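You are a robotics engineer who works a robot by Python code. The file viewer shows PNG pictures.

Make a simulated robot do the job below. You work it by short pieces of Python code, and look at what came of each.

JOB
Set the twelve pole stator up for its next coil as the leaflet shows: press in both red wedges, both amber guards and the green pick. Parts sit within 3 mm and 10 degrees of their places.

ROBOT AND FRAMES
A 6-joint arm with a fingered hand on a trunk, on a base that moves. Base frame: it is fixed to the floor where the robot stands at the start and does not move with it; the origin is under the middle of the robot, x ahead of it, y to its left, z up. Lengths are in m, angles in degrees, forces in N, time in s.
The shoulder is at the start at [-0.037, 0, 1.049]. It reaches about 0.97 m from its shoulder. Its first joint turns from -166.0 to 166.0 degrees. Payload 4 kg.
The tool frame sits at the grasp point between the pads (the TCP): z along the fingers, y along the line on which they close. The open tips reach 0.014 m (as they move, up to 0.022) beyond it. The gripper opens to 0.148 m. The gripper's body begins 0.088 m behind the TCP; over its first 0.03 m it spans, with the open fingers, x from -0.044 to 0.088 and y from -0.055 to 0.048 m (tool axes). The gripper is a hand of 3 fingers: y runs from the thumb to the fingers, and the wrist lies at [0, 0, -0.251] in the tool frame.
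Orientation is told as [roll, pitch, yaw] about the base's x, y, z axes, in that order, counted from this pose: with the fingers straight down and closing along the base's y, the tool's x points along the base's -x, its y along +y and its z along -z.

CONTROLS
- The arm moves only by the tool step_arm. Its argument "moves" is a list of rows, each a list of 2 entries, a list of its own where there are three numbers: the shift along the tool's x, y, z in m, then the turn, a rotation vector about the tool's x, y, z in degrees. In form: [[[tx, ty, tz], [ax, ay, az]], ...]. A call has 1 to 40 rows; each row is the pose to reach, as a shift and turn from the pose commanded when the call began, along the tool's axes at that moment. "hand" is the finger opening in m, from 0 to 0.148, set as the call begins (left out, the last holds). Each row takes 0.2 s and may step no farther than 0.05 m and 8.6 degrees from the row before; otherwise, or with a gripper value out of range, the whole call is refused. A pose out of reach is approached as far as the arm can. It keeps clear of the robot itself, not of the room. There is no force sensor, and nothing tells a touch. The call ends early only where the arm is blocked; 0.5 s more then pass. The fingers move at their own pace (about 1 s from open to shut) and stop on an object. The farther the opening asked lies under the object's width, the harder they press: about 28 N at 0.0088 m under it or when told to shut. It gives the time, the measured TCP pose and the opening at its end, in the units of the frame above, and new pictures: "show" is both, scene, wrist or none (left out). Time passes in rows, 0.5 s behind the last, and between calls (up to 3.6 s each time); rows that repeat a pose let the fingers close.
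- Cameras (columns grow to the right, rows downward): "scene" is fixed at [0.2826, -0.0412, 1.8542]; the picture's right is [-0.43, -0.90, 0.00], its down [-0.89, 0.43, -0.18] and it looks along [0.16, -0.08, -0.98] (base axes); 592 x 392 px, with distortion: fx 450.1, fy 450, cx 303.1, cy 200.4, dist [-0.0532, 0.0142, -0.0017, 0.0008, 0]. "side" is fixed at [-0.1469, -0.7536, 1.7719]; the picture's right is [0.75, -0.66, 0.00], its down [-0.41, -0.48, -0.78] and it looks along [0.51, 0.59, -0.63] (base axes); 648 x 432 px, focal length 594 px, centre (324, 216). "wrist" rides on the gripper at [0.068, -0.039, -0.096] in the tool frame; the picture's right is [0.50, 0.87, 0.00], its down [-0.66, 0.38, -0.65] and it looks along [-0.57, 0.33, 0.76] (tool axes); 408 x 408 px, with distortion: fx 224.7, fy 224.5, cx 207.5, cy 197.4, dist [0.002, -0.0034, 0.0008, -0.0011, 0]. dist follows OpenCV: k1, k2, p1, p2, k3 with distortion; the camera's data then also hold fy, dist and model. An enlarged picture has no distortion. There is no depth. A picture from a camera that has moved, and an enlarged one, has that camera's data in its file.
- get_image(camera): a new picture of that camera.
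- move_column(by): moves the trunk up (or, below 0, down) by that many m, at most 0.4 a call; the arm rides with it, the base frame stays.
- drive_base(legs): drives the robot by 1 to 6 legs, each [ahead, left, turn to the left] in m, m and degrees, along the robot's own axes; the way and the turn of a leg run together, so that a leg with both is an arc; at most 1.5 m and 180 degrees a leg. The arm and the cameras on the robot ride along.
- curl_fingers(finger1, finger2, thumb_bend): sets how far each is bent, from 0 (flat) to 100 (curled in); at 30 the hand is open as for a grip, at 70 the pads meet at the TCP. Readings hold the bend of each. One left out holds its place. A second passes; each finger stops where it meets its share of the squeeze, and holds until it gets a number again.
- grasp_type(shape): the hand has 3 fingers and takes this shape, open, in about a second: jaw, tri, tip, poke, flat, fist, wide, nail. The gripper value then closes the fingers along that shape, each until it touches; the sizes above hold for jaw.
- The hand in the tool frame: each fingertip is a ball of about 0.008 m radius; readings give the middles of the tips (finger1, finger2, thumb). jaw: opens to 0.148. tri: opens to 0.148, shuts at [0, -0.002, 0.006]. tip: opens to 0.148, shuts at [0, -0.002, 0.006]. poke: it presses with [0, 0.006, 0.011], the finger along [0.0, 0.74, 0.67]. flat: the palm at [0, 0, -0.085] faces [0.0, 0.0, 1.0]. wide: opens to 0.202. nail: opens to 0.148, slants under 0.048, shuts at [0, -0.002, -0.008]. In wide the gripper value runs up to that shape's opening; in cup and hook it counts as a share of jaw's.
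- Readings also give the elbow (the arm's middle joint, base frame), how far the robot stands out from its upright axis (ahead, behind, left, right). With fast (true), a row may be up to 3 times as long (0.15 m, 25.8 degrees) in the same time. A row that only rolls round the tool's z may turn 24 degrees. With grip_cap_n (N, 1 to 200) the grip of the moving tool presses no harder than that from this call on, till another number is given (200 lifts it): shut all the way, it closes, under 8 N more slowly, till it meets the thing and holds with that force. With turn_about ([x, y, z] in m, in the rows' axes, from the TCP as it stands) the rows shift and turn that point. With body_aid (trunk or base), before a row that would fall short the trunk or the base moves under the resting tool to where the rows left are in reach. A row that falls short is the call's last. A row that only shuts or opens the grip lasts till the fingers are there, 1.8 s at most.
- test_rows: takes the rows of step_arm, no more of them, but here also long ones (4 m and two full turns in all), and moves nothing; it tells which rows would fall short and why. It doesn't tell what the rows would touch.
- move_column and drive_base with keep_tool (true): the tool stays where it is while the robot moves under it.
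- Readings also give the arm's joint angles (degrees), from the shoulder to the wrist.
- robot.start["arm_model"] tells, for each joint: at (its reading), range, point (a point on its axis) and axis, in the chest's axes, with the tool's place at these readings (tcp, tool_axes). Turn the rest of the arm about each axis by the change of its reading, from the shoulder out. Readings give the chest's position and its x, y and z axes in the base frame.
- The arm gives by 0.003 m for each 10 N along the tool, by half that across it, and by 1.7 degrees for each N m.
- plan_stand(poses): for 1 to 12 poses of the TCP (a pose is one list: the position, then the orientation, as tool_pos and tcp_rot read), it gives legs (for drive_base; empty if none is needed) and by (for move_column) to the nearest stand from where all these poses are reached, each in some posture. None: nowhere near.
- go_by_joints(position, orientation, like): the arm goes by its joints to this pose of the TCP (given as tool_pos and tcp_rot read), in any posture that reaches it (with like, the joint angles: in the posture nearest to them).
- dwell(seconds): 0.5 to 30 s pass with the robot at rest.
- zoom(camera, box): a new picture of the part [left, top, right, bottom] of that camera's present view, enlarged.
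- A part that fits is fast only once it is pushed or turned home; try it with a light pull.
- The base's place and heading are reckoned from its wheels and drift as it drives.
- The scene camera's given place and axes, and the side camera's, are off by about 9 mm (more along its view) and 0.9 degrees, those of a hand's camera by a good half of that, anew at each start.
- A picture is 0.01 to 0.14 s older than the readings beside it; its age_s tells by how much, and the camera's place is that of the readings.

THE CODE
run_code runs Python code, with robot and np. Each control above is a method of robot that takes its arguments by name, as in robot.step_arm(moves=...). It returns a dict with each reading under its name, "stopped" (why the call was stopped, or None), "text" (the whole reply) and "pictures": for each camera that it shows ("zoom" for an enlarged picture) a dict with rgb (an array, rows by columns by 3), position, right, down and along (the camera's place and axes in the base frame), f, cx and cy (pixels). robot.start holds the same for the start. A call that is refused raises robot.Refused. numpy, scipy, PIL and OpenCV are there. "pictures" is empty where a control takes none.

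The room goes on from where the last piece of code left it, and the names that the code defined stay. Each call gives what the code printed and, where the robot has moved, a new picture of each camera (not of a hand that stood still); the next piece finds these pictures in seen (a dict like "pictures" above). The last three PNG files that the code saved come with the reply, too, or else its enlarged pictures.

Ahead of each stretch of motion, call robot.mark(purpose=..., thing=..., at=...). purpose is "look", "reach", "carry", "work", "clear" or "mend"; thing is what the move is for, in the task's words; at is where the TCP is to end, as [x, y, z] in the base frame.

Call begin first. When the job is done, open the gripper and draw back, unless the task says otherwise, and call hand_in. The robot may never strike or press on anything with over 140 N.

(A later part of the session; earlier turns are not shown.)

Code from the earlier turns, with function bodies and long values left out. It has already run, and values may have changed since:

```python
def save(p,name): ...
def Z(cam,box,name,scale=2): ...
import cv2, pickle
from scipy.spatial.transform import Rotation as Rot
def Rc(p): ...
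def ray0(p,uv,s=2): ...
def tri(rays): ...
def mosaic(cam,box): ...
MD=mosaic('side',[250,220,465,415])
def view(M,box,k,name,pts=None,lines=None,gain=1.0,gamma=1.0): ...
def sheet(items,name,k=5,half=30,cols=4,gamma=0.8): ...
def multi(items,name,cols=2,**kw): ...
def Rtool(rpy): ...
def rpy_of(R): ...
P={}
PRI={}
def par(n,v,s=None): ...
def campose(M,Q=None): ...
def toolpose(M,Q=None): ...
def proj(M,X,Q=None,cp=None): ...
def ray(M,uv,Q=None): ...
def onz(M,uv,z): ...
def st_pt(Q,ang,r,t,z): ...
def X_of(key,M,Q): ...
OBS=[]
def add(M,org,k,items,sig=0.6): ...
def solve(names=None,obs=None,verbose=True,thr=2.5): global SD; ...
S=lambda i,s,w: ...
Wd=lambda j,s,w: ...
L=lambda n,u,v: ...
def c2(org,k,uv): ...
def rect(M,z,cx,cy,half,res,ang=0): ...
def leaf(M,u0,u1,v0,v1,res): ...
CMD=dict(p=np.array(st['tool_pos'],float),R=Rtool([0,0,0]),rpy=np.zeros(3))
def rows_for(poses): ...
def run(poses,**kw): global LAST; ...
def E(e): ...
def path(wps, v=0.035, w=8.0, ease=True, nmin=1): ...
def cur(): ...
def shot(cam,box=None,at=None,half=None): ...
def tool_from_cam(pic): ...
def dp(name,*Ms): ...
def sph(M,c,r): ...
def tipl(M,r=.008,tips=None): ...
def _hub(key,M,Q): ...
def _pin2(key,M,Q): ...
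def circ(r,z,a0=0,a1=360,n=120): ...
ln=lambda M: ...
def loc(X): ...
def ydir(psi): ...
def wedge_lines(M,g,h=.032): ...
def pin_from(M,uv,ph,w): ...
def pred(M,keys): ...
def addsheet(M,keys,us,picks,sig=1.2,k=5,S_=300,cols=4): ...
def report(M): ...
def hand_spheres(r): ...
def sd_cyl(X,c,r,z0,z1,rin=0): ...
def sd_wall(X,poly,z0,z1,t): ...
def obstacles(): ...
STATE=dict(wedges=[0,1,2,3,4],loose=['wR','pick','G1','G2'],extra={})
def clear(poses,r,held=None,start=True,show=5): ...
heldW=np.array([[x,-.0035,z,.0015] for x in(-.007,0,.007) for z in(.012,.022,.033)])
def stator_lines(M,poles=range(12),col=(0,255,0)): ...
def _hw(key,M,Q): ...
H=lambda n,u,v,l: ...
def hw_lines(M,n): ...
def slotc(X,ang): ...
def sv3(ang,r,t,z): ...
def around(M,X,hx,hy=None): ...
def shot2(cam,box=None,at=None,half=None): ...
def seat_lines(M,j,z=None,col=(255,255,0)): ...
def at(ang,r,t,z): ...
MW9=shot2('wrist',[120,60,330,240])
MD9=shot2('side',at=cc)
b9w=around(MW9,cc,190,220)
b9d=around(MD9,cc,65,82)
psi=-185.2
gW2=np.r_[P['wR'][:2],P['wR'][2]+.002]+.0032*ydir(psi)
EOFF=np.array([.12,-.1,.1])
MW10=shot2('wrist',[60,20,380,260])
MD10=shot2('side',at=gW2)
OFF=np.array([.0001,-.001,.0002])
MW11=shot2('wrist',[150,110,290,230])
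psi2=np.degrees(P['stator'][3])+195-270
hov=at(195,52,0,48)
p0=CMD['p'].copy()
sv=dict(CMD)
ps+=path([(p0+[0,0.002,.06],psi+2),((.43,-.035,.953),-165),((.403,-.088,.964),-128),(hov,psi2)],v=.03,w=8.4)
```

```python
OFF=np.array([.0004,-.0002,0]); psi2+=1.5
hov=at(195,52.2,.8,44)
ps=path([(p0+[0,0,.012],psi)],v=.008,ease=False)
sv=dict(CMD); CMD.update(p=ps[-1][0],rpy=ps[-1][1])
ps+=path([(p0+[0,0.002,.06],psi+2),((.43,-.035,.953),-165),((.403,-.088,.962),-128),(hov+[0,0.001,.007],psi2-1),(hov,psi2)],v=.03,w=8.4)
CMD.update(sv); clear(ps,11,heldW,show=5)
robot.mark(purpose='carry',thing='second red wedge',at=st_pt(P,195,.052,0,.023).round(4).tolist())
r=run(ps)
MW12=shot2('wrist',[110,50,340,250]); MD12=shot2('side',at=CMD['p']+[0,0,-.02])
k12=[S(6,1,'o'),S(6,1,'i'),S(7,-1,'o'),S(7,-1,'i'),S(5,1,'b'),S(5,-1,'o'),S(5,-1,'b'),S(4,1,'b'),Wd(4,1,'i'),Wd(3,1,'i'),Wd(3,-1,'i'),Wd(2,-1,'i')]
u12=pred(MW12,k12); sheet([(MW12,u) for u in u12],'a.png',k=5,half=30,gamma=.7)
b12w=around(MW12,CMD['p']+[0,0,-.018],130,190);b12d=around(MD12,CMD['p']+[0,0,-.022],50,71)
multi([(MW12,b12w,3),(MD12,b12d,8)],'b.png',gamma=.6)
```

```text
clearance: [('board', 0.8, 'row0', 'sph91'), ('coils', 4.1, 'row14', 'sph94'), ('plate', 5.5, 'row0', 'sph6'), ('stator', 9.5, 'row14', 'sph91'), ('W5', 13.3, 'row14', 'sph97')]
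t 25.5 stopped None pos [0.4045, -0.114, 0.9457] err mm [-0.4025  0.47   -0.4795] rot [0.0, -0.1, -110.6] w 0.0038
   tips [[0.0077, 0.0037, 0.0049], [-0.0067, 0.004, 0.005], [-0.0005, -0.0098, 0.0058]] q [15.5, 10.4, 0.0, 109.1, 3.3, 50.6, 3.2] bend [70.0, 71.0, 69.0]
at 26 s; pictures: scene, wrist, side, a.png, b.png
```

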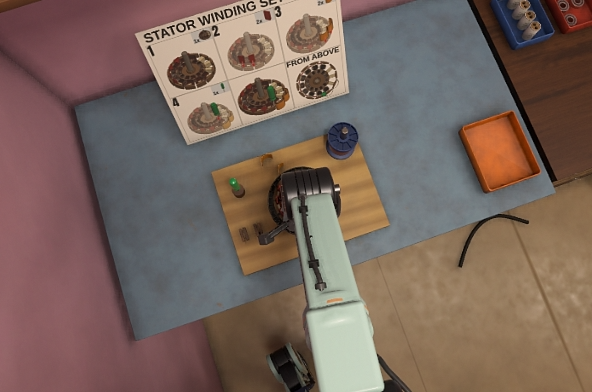

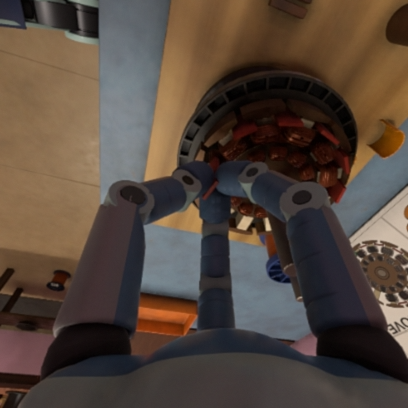

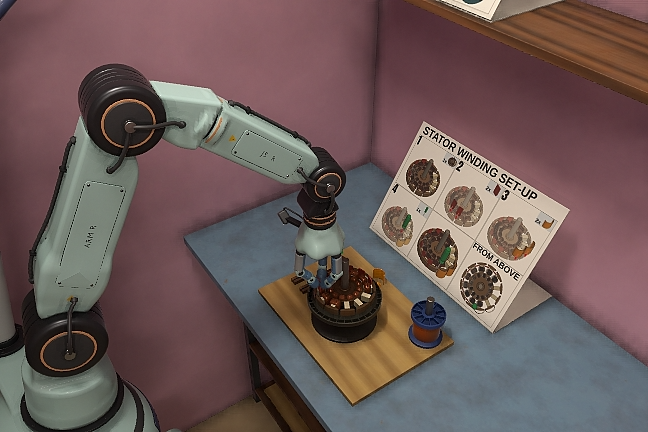

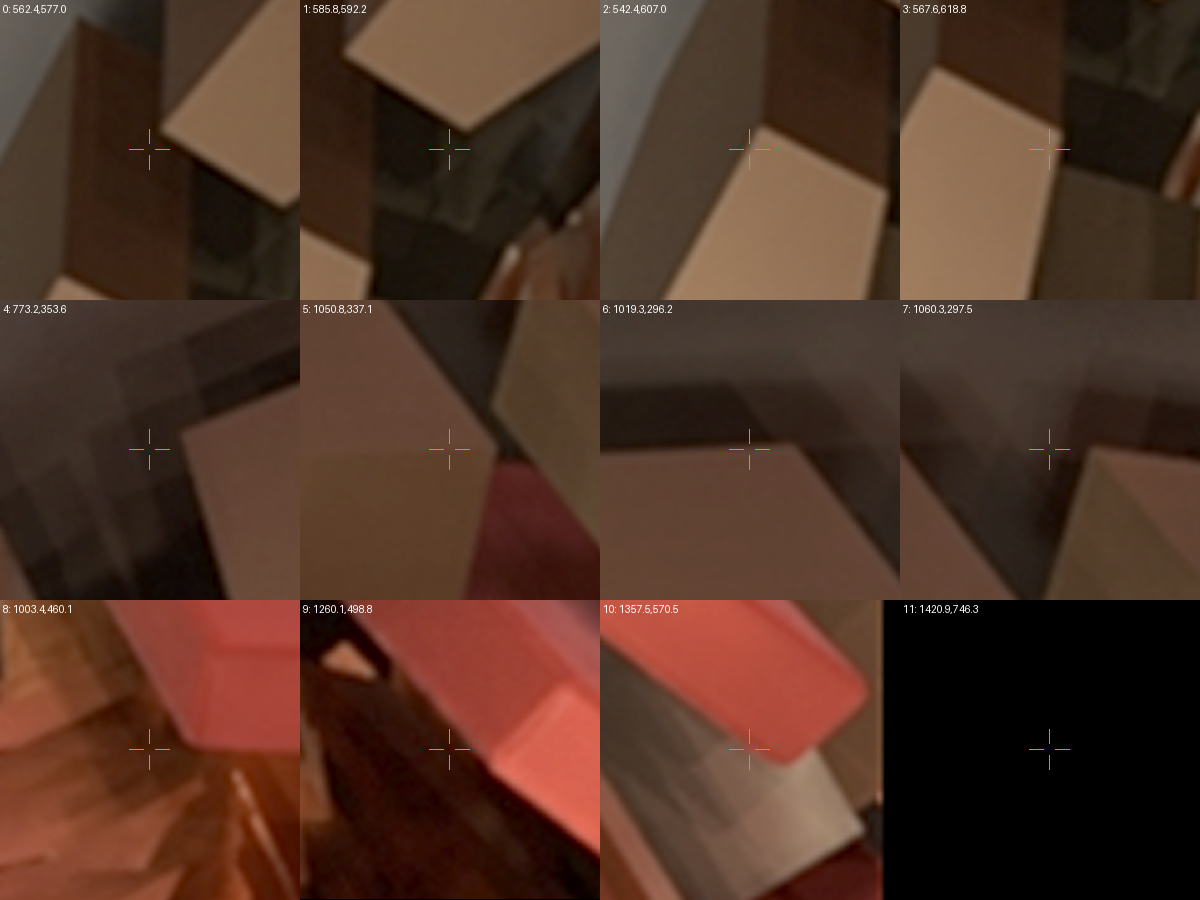

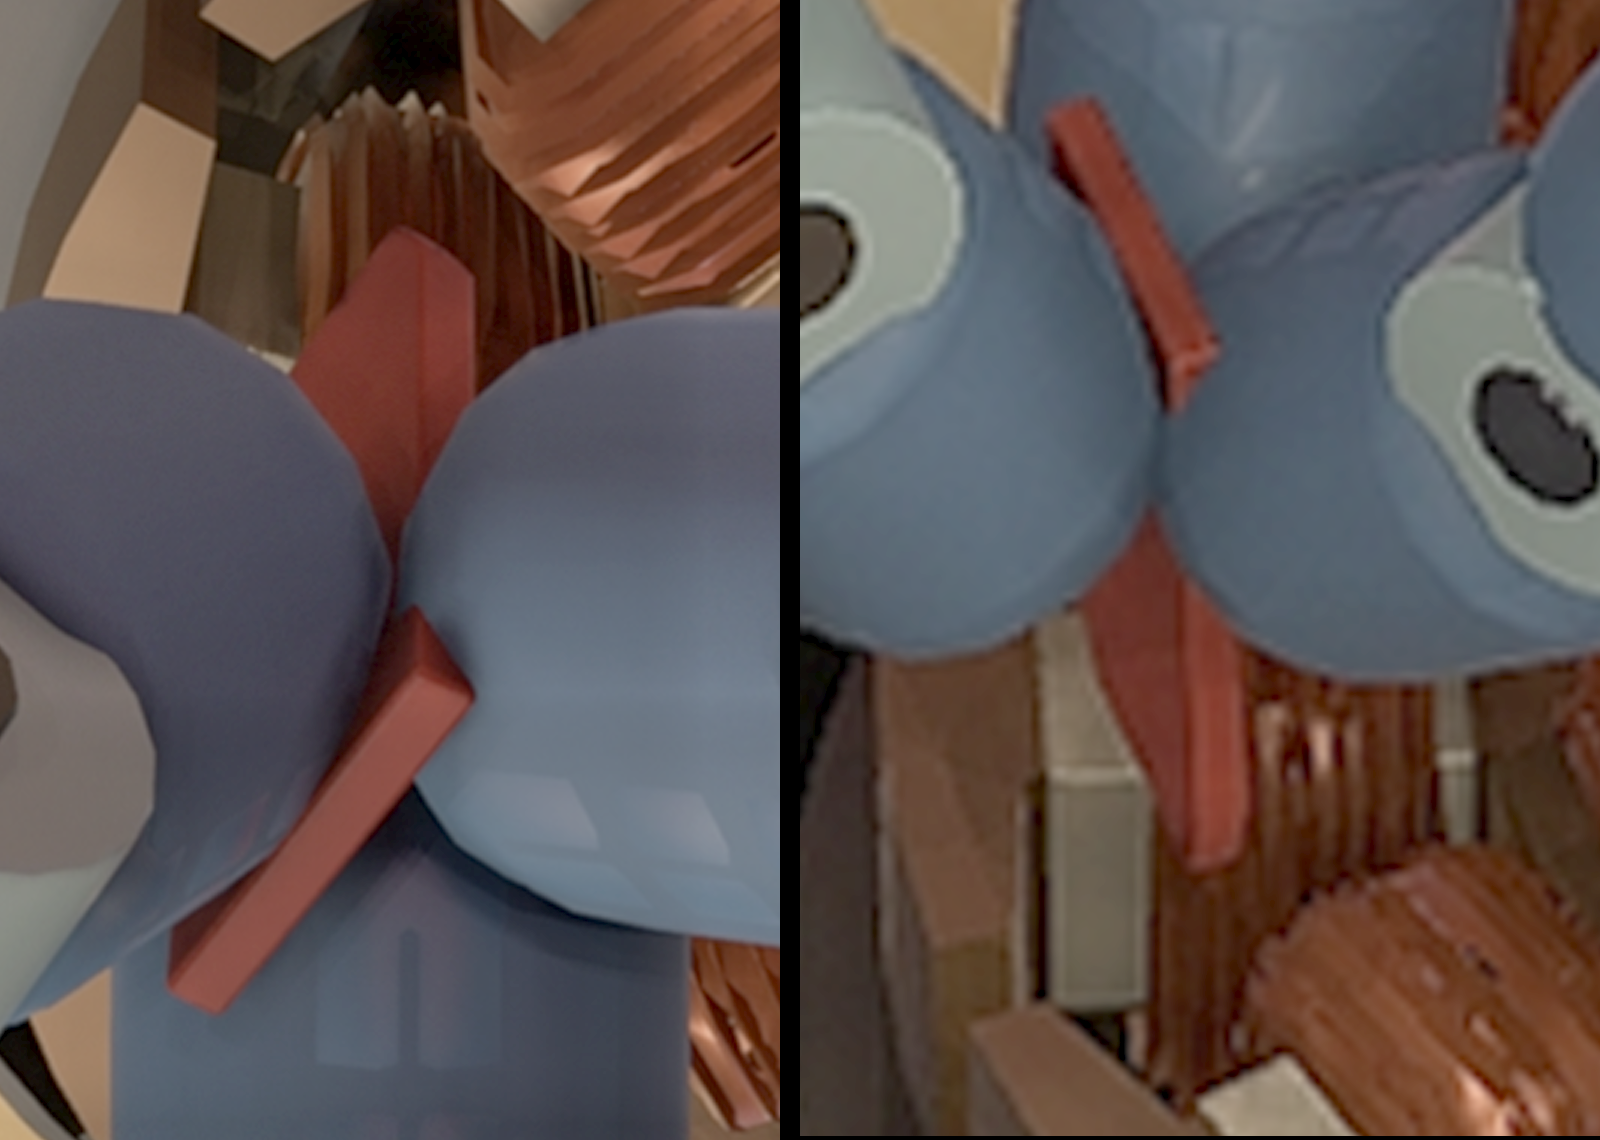

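```python
dp('dp12',MW12,MD12); par('h2',[0,-.0035,-.002,0,0,0],[.002,.002,.002,.1,.1,.1])
addsheet(MW12,k12,u12,[(161,132),(467,132),(761,126),(1063,131),(181,434),(497,447),(794,444),(1089,447),(194,749,2),(489,771,2),(786,770,2),None])
add(MW12,b12w[:2],3,[(H('h2',1,-1,0),(415,668)),(H('h2',1,1,0),(477,695)),(H('h2',-1,-1,0),(164,987)),(H('h2',-1,1,0),(222,1016)),(H('h2',1,1,1),(473,279)),(H('h2',1,-1,2),(398,224))],1.3)
add(MD12,b12d[:2],8,[(H('h2',1,-1,0),(1045-800,115)),(H('h2',1,1,0),(1093-800,94)),(H('h2',-1,-1,0),(1175-800,366)),(H('h2',-1,1,0),(1222-800,347)),(H('h2',-1,-1,2),(1190-800,871)),(H('h2',-1,1,2),(1236-800,855))],.7)
solve(['dp12','h2'],[o_ for o_ in OBS if o_[0].get('dp')=='dp12']); print(P['h2'],SD['h2'])
tp,tR=report(MW12)
for u,l in((1,0),(-1,0),(1,2),(-1,2)): print(u,l,slotc((X_of(H('h2',u,1,l),MW12,P)+X_of(H('h2',u,-1,l),MW12,P))/2,195))
print(slotc(tp,195))
```

```text
rms(sig) 0.4974054255868015
[ 0.0001 -0.0038 -0.0003 -0.038  -0.0004  0.0199] [0.0001 0.0001 0.0002 0.0038 0.0045 0.007 ]
true [ 0.4052 -0.1154  0.9456] [  -0.0162   -0.2255 -110.1948]  true-cmd mm [ 0.3283 -0.8926 -0.5675] true-read [-0.0717 -0.6926 -0.5675] true-cam [ 0.8172 -2.4018  0.9201] [  -0.1462   -0.1598 -110.4831]
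1 0 [55.9417 -6.4359 43.7119]
-1 0 [55.6888  9.3636 43.7742]
1 2 [54.7067 -4.4125 11.9131]
-1 2 [54.5152  7.5528 11.9603]
[52.0041  1.4682 43.4325]
at 26 s; pictures: none, as the robot has not moved
```

```python
def wrapto(e,ref):
    e=np.array(e,float); e[2]=ref[2]+(e[2]-ref[2]+180)%360-180; return e
def sync(M):
    global OFF,EOFF
    tp,tR=toolpose(M); OFF=tp-CMD['p']; EOFF=wrapto(rpy_of(tR),CMD['rpy'])-CMD['rpy']
def cmd_for(h,pos,R):
    Rh=Rot.from_rotvec(h[3:]).as_matrix(); Rt=R@Rh.T; p=pos-Rt@h[:3]
    return p-OFF,wrapto(rpy_of(Rt),CMD['rpy'])-EOFF
sync(MW12)
Rs=Rtool([0,0,np.degrees(P['stator'][3])+195-270])
W=lambda z,r=55.4,t=0:cmd_for(P['h2'],st_pt(P,195,r/1e3,t/1e3,z/1e3),Rs)
ps=[W(41),W(37),W(33.5)]; print(ps)
r=run(ps)
MW13=shot2('wrist',[110,50,340,250]); MD13=shot2('side',at=CMD['p']+[0,0,-.02])
b13w=around(MW13,CMD['p']+[0,0,-.02],130,190);b13d=around(MD13,CMD['p']+[0,0,-.022],50,71)
multi([(MW13,b13w,3,dict(lines=hw_lines(MW13,'h2')+stator_lines(MW13,[5,6,7]))),(MD13,b13d,8,dict(lines=hw_lines(MD13,'h2')))],'b.png',gamma=.6)
```

```text
[(array([ 0.4058, -0.1133,  0.9433]), array([  -2.1601,    0.2693, -111.6731])), (array([ 0.4058, -0.1133,  0.9393]), array([  -2.1601,    0.2693, -111.6731])), (array([ 0.4058, -0.1133,  0.9358]), array([  -2.1601,    0.2693, -111.6731]))]
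t 26.6 stopped None pos [0.4064, -0.1134, 0.9347] err mm [ 0.5952 -0.0779 -1.0925] rot [-1.9, 0.4, -111.6] w 0.0038
   tips [[0.0077, 0.0037, 0.0049], [-0.0067, 0.004, 0.005], [-0.0005, -0.0098, 0.0058]] q [15.7, 12.3, 0.0, 108.0, 4.4, 51.7, 3.4] bend [70.0, 71.0, 69.0]
at 27 s; pictures: scene, wrist, side, b.png
```

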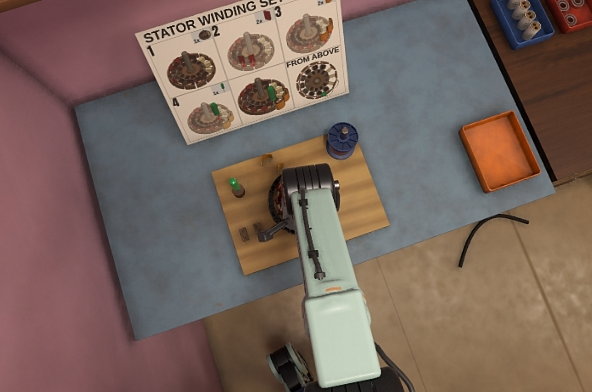

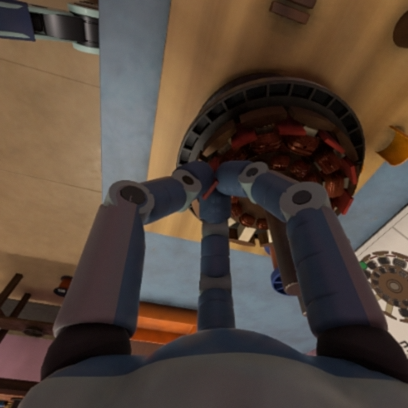

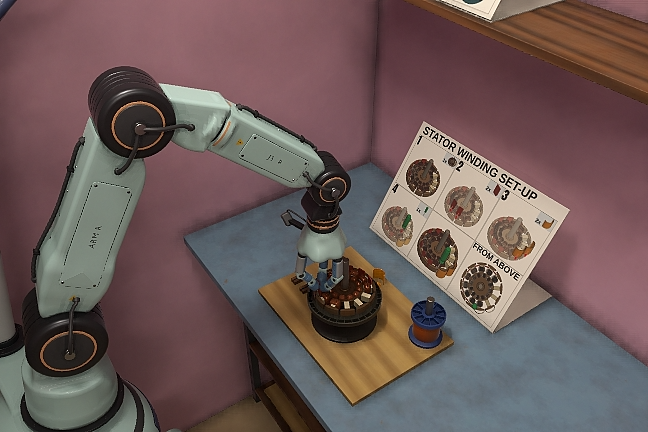

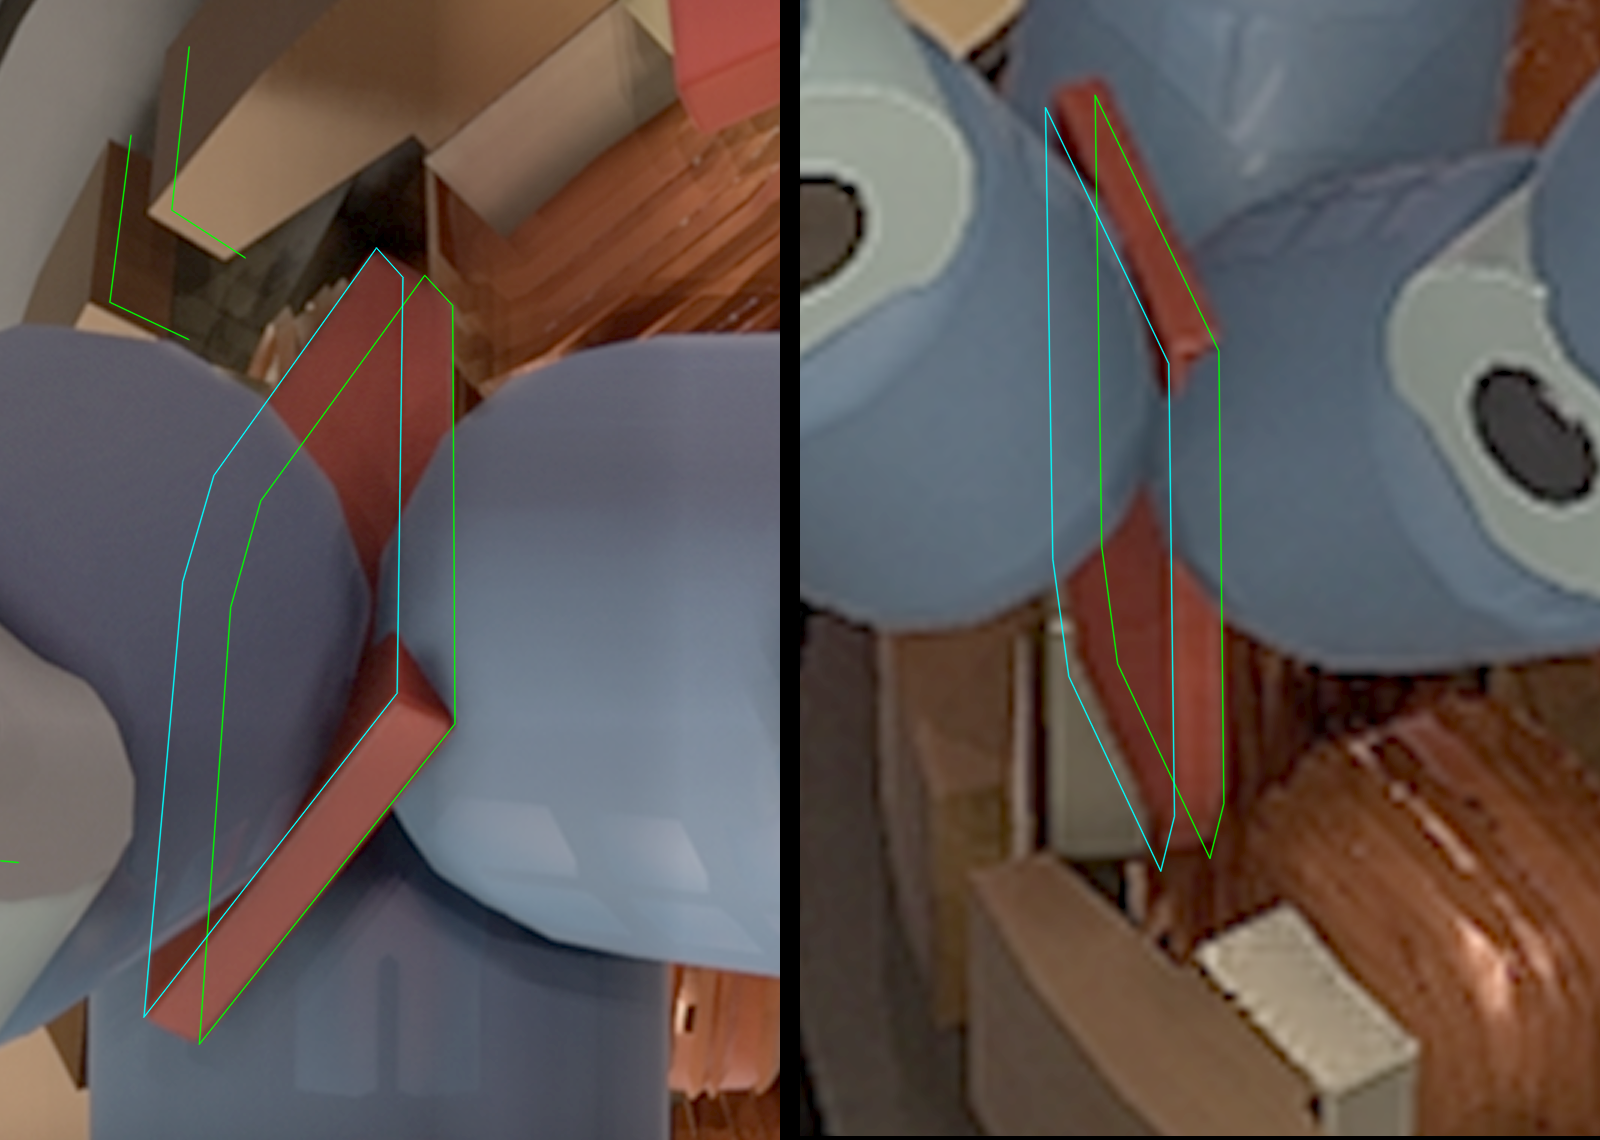

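```python
OFF=OFF+Rtool(CMD['rpy'])@np.array([.0004,.0006,0])
r=run([W(31),W(27.5),W(24.3)])
MW14=shot2('wrist',[170,120,270,220]); b14=around(MW14,CMD['p']+[0,0,-.014],130,190)
view(MW14,b14,3,'a.png',lines=hw_lines(MW14,'h2')+stator_lines(MW14,[5,6,7]),gamma=.6)
u=proj(MW14,X_of(H('h2',-1,1,0),MW14,P)); px=MW14['rgb'][int(u[1])-4,int(u[0])-6].astype(int); print(px)
```

```text
t 27.5 stopped None pos [0.4036, -0.1116, 0.9257] err mm [-1.4998  1.8725 -0.9132] rot [-1.9, 0.4, -111.6] w 0.0042
   tips [[0.0066, 0.0046, 0.0052], [-0.0067, 0.004, 0.005], [-0.0005, -0.0098, 0.0058]] q [15.6, 13.0, 0.0, 108.7, 4.4, 50.3, 3.3] bend [70.0, 71.0, 69.0]
[135  58  48]
at 28 s; pictures: scene, wrist, side, a.png
```

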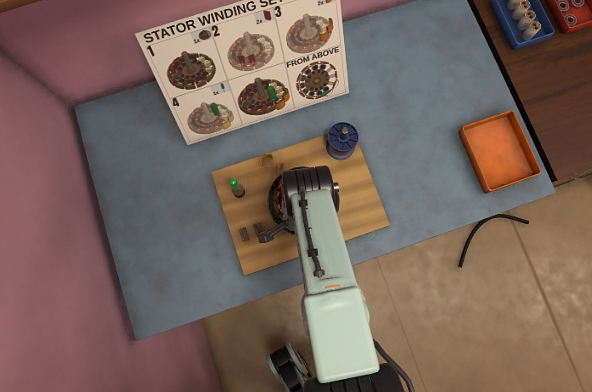

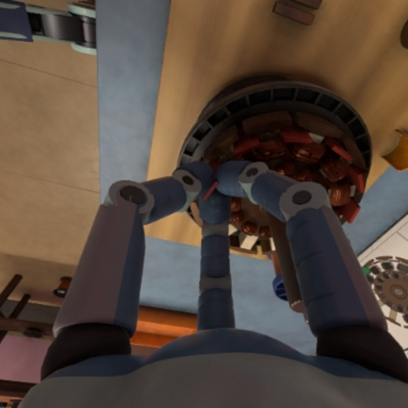

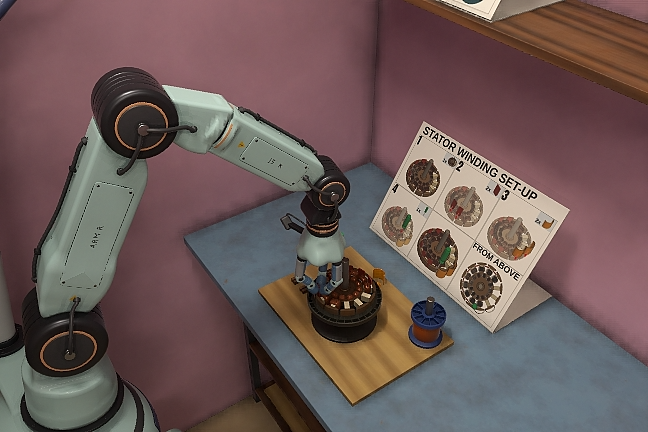

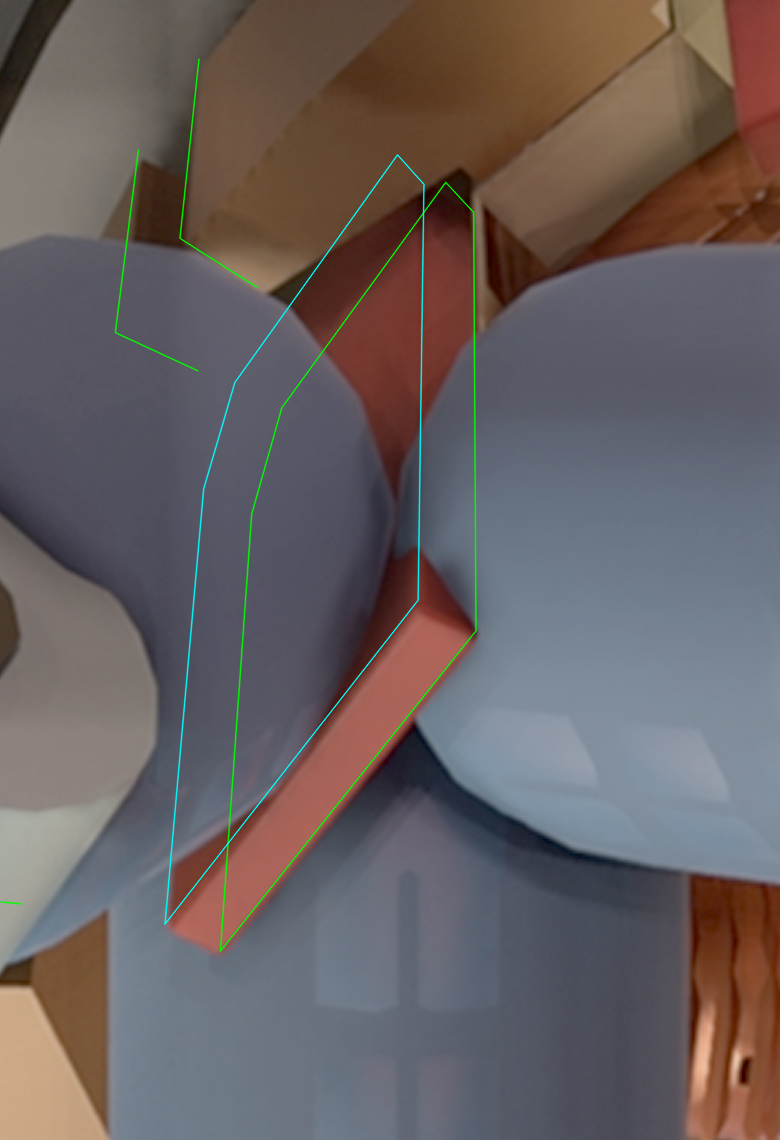

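```python
robot.mark(purpose='work',thing='second red wedge',at=st_pt(P,195,.06,0,.026).round(4).tolist())
r=run([(CMD['p'],CMD['rpy'])],hand=0.014)
MW15=shot2('wrist',[150,110,290,230]); MD15=shot2('side',at=CMD['p']+[0,0,-.01])
cc=st_pt(P,195,.0555,0,.011)
multi([(MW15,around(MW15,cc,150,190),2.6,dict(lines=seat_lines(MW15,6)+seat_lines(MW15,5)+stator_lines(MW15,[6,7,8]))),(MD15,around(MD15,cc,65,82),6,dict(lines=seat_lines(MD15,6)))],'b.png',gamma=.6)
```

```text
t 28.7 stopped None pos [0.4035, -0.1117, 0.9259] err mm [-1.5998  1.7725 -0.7132] rot [-1.9, 0.4, -111.6] w 0.0136
   tips [[0.0118, 0.0077, 0.0045], [-0.0115, 0.0073, 0.0048], [0.0007, -0.0147, 0.0067]] q [15.6, 13.0, 0.0, 108.7, 4.4, 50.3, 3.3] bend [67.0, 67.0, 66.0]
at 29 s; pictures: scene, wrist, side, b.png
```

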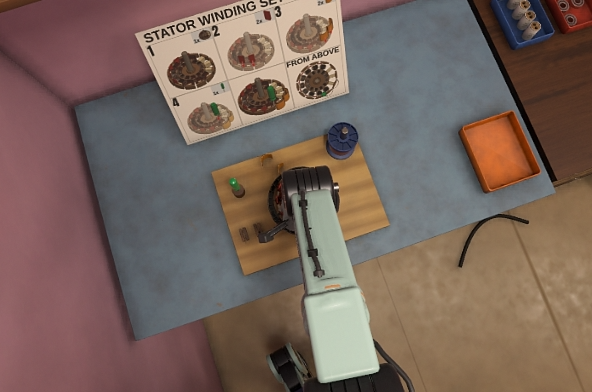

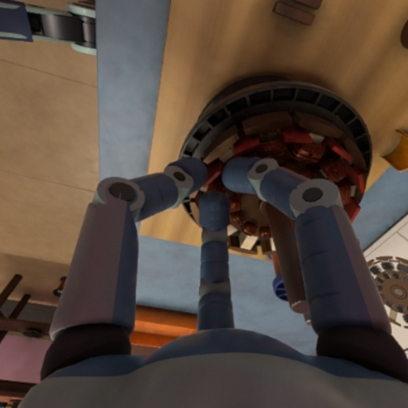

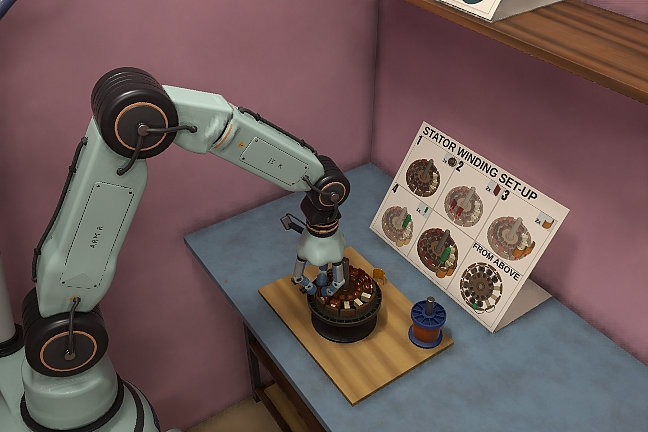

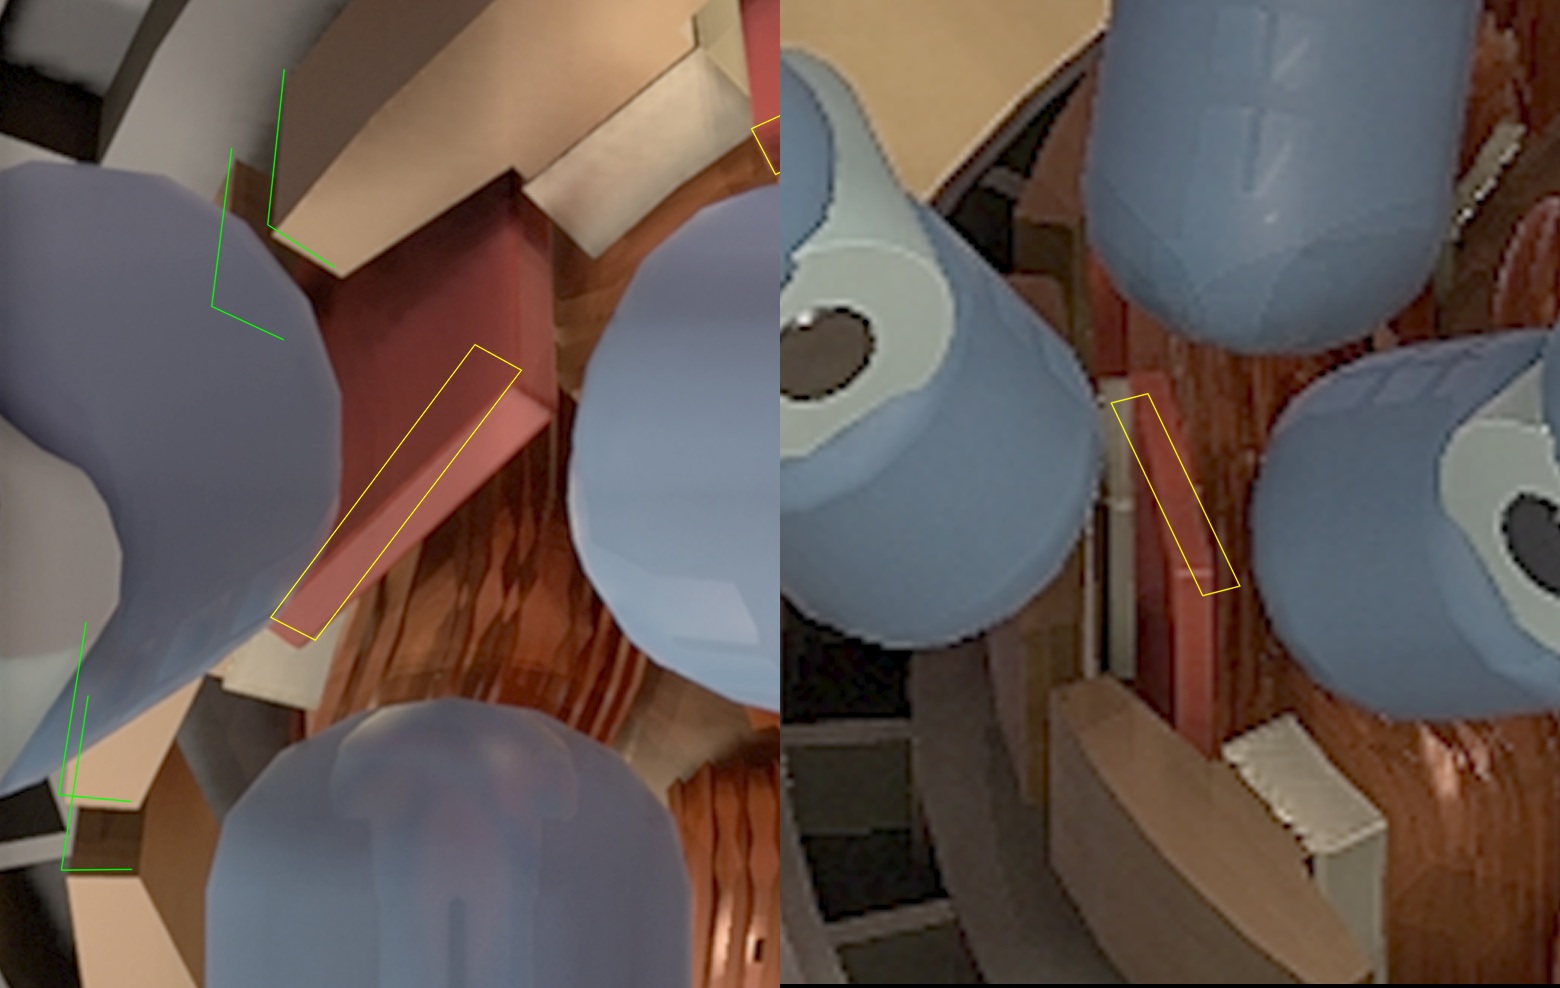

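```python
bw=around(MW15,cc,150,190); bd=around(MD15,cc,65,82)
dp('dp15',MW15,MD15); PRI['dp15']=(np.zeros(6),np.array([.0005]*3+[.002]*3))
add(MW15,bw[:2],2.6,[(S(6,1,'o'),(272,235)),(S(6,1,'i'),(342,279)),(S(7,-1,'b'),(235,159)),(S(7,1,'o'),(63,803)),(S(7,1,'i'),(137,810)),(S(8,-1,'o'),(67,876)),(S(8,-1,'i'),(139,876))],1.2)
solve(['dp15'],[o_ for o_ in OBS if o_[0].get('dp')=='dp15']); report(MW15); sync(MW15)
for a,b in(((511,389),(1130-780,376)),((553,413),(1166-780,373)),((301,649),(1213-780,571))):
    x,e=tri([ray(MW15,c2(bw[:2],2.6,a)),ray(MD15,c2(bd[:2],6,b))]); print(slotc(x,195),e)
print(slotc(CMD['p']+OFF,195))
```

```text
rms(sig) 0.41411118590272267
true [ 0.4058 -0.1138  0.926 ] [  -2.1715    0.0367 -111.1327]  true-cmd mm [ 0.7293 -0.2861 -0.5776] true-read [-0.3039  0.4561  0.0106] true-cam [ 1.2754 -0.2215  0.3604] [  -2.069     0.4927 -111.6032]
[55.3255 -8.0928 12.6252] [6.338826757097073e-05, 6.338826757092115e-05]
[53.2449 -7.9069 12.3476] [7.910196115356338e-05, 7.910196115343466e-05]
[55.6937  7.4506 12.3408] [0.00012187396987942523, 0.00012187396987948342]
[52.0579 -0.2429 23.8561]
at 29 s; pictures: none, as the robot has not moved
```

```python
y0=np.degrees(P['stator'][3])+195-270
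def PR(z,tw,dr=0):
    a=np.radians(tw); return (at(195,55.55+4.1*np.cos(a)+dr,-.2+4.1*np.sin(a),z),np.array([0,0,y0+tw])-EOFF*[0,0,1])
r=run([(at(195,52.2,-.3,29),CMD['rpy']*[.6,.6,1]+[0,0,-2]),PR(33,-7,-4)])
r=run([PR(33,-9,-.5),PR(31.5,-9),PR(29,-9),PR(27.5,-7.5),PR(26.3,-4),PR(25,-1),PR(22.5,0),PR(20,0)],hand=0.0)
MW16=shot2('wrist',[120,60,330,240]); MD16=shot2('side',at=cc)
multi([(MW16,around(MW16,cc,190,220),2.2,dict(lines=seat_lines(MW16,5)+stator_lines(MW16,[5,6,7]))),(MD16,around(MD16,cc,65,82),6,dict(lines=seat_lines(MD16,6)))],'b.png',gamma=.6)
```

```text
t 29.5 stopped None pos [0.4006, -0.1111, 0.9349] err mm [-1.3765  0.6009 -0.8571] rot [0.2, 0.0, -119.6] w 0.0137
   tips [[0.0118, 0.0077, 0.0045], [-0.0115, 0.0073, 0.0048], [0.0007, -0.0147, 0.0067]] q [15.2, 10.6, 0.0, 110.9, 3.6, 48.4, 12.2] bend [67.0, 67.0, 66.0]
t 31.3 stopped None pos [0.3981, -0.1105, 0.9299] err mm [0.043  0.1369 7.1429] rot [0.4, 0.2, -112.9] w 0.0002
   tips [[0.0064, 0.0031, 0.0064], [-0.0056, 0.0035, 0.0063], [-0.0001, -0.0064, 0.0067]] q [15.3, 10.7, 0.0, 111.9, 3.9, 47.1, 5.1] bend [70.0, 70.0, 70.0]
at 31 s; pictures: scene, wrist, side, b.png
```

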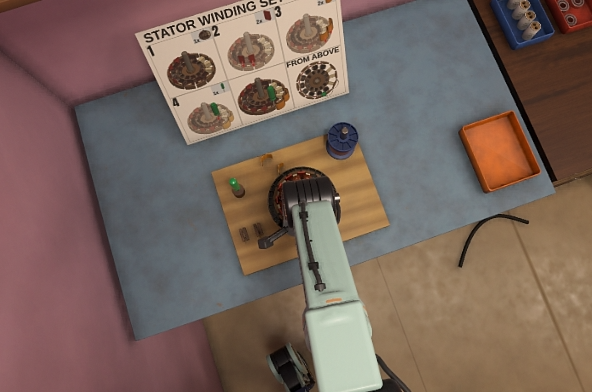

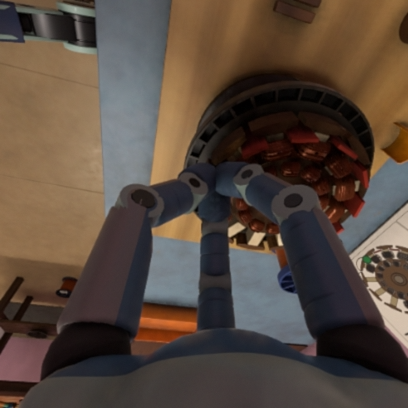

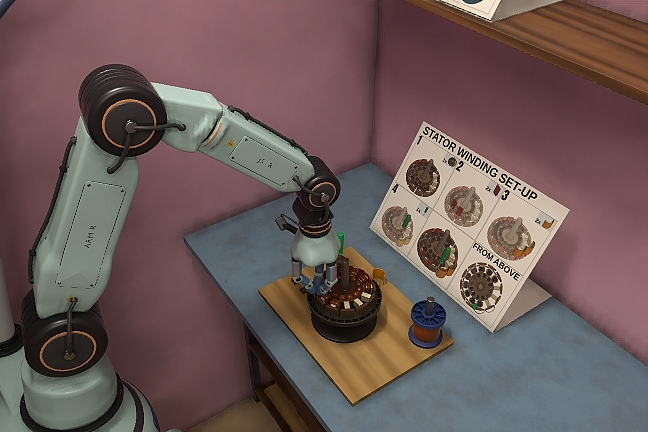

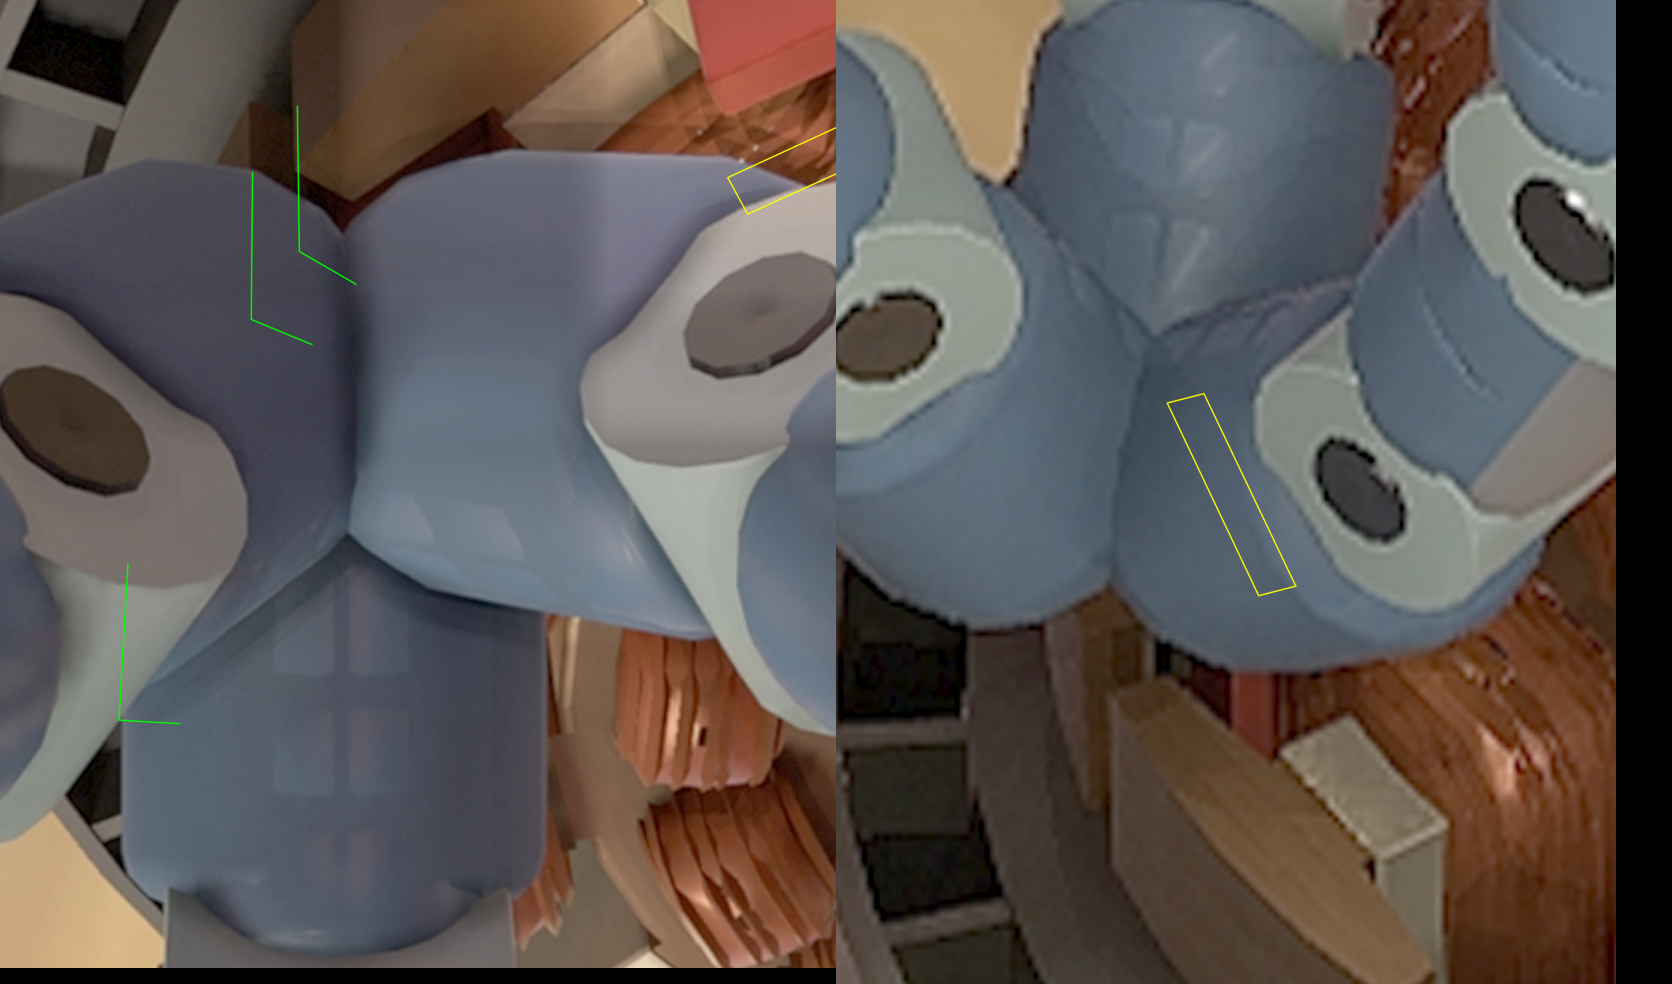

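```python
r=run([PR(29,0),PR(34,0,-3),PR(35,0,-6)],hand=0.016)
MW17=shot2('wrist',[120,60,330,240]); MD17=shot2('side',at=cc)
bw=around(MW17,cc,150,190); bd=around(MD17,cc,65,82)
multi([(MW17,bw,2.6,dict(lines=seat_lines(MW17,6)+seat_lines(MW17,5)+stator_lines(MW17,[6,7,8]))),(MD17,bd,6,dict(lines=seat_lines(MD17,6)))],'b.png',gamma=.6)
```

```text
t 32.3 stopped None pos [0.4043, -0.1123, 0.9367] err mm [ 0.69    0.6092 -1.0571] rot [0.0, 0.1, -112.8] w 0.0157
   tips [[0.0136, 0.0081, 0.0069], [-0.013, 0.0085, 0.0063], [-0.0001, -0.0153, 0.0065]] q [15.4, 10.8, 0.0, 110.1, 3.8, 49.2, 5.3] bend [66.0, 66.0, 66.0]
at 32 s; pictures: scene, wrist, side, b.png
```

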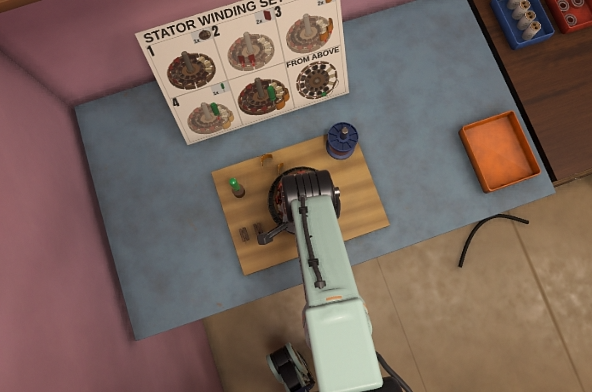

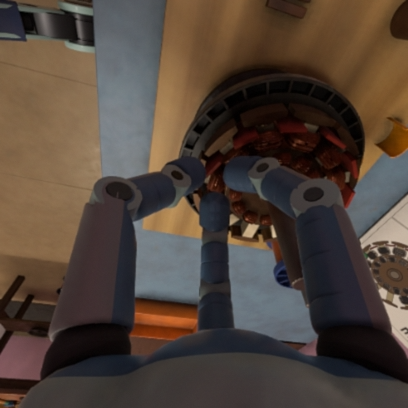

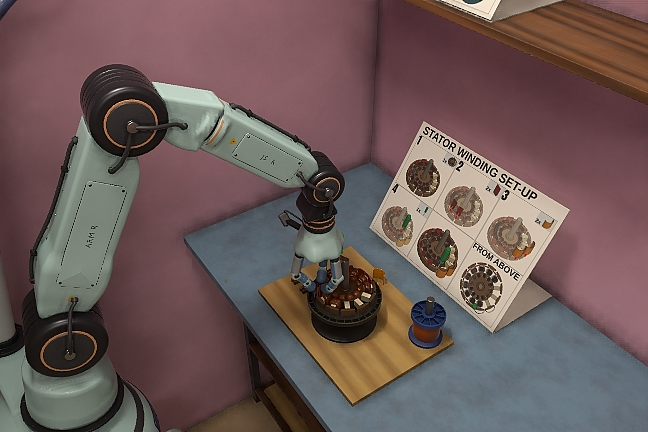

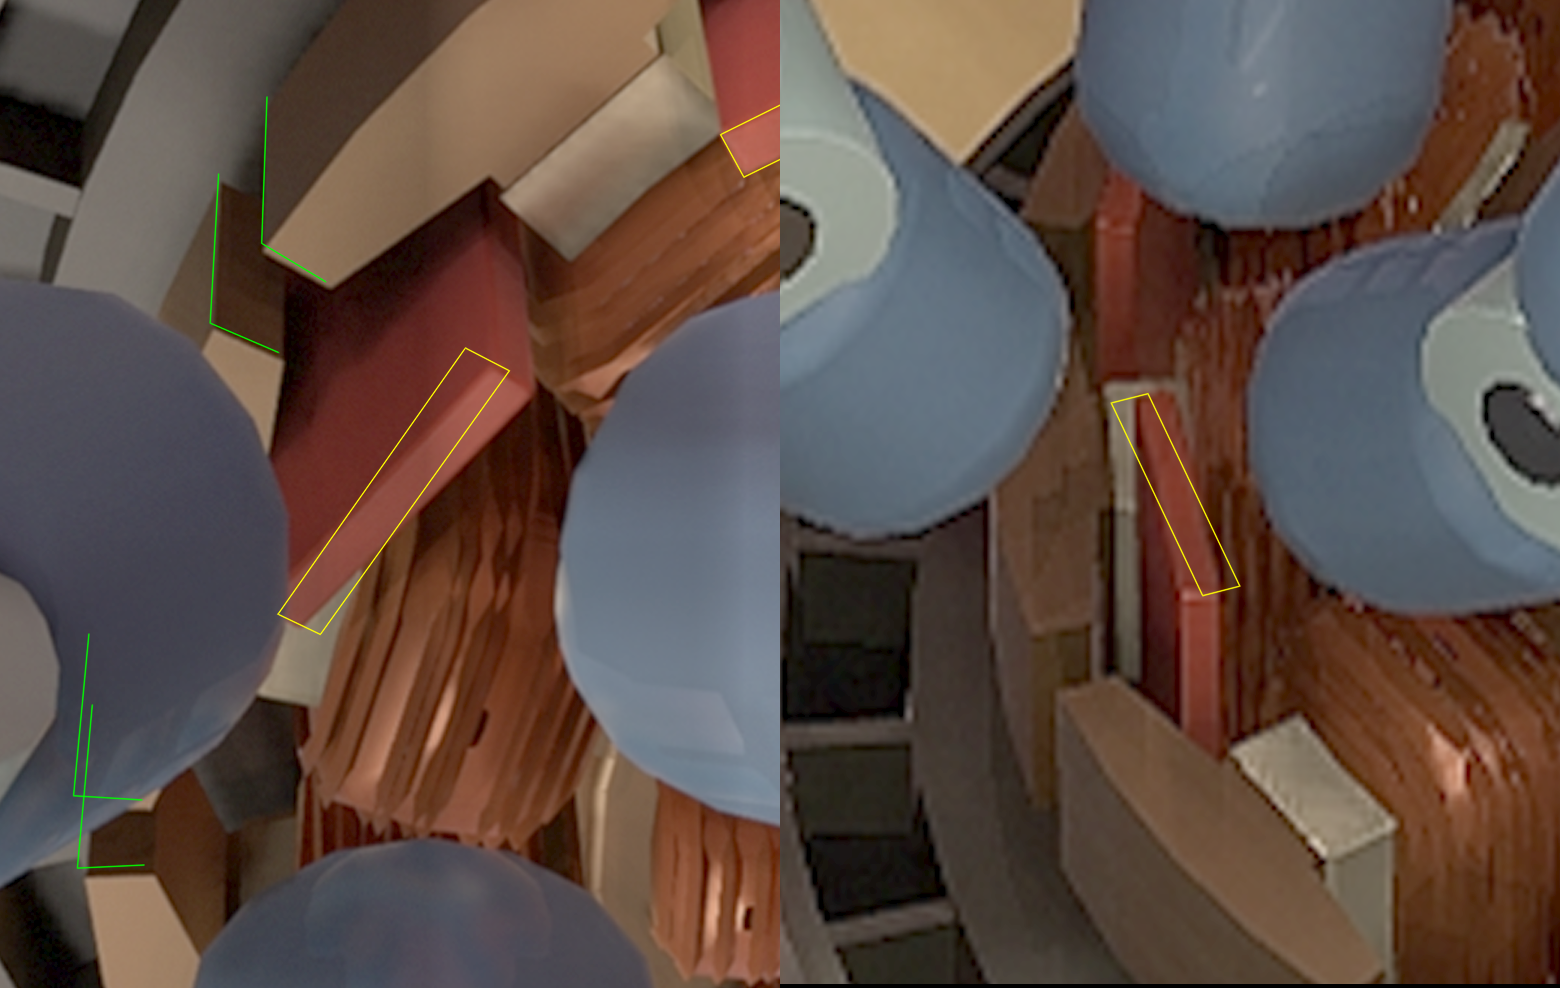

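```python
def track(Ma,Mb,X,half=14,search=10,Xb=None):
    # where the patch round X in Ma lies in Mb (same fixed camera); returns pixel in Mb, shift, score
    ua=proj(Ma,X); ub=proj(Mb,X if Xb is None else Xb)
    g=lambda M:cv2.cvtColor(M['rgb'],cv2.COLOR_RGB2GRAY).astype(np.float32)
    T=cv2.getRectSubPix(g(Ma),(2*half+1,)*2,(float(ua[0]-.5),float(ua[1]-.5))); I=cv2.getRectSubPix(g(Mb),(2*(half+search)+1,)*2,(float(ub[0]-.5),float(ub[1]-.5)))
    C=cv2.matchTemplate(I,T,cv2.TM_CCOEFF_NORMED); j,i=np.unravel_index(C.argmax(),C.shape); d=np.array([i-search,j-search],float)
    if 0<i<2*search and 0<j<2*search:
        d[0]+=.5*(C[j,i-1]-C[j,i+1])/(C[j,i-1]-2*C[j,i]+C[j,i+1]); d[1]+=.5*(C[j-1,i]-C[j+1,i])/(C[j-1,i]-2*C[j,i]+C[j+1,i])
    return ub+d,d,C.max()
MD17b=shot2('side',[250,235,400,380])
for k in [S(7,1,'o'),S(8,1,'o'),S(9,1,'o'),S(10,1,'o'),S(11,1,'o'),Wd(0,-1,'i'),Wd(1,-1,'i'),('board',-1,1)]:
    print(k,track(MD,MD17b,X_of(k,MD,P))[1:])
for a,r_,z in((270,.078,-.021),(270,.07,-.09),(230,.07,-.09),(310,.07,-.09)): print(a,r_,z,track(MD,MD17b,st_pt(P,a,r_,0,z))[1:])
```

```text
('shoe', 7, 1, 'o') (array([ 0.2921, -0.3545]), np.float32(0.93768054))
('shoe', 8, 1, 'o') (array([ 0.1077, -0.1518]), np.float32(0.9910417))
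('shoe', 9, 1, 'o') (array([ 0.1783, -0.0931]), np.float32(0.9855478))
('shoe', 10, 1, 'o') (array([0.3375, 0.0848]), np.float32(0.9822017))
('shoe', 11, 1, 'o') (array([0.4563, 0.1623]), np.float32(0.97001386))
('wedge', 0, -1, 'i') (array([0.7441, 0.3663]), np.float32(0.96926355))
('wedge', 1, -1, 'i') (array([0.8702, 0.0616]), np.float32(0.9819704))
('board', -1, 1) (array([0.043 , 0.0091]), np.float32(0.99308336))
270 0.078 -0.021 (array([0.1074, 0.0059]), np.float32(0.9985148))
270 0.07 -0.09 (array([0.0146, 0.0406]), np.float32(0.99722797))
230 0.07 -0.09 (array([0.0168, 0.0014]), np.float32(0.996005))
310 0.07 -0.09 (array([0.0086, 0.0301]), np.float32(0.9955284))
at 32 s; pictures: 491_zoom.png, 492_zoom.png, 493_zoom.png
```

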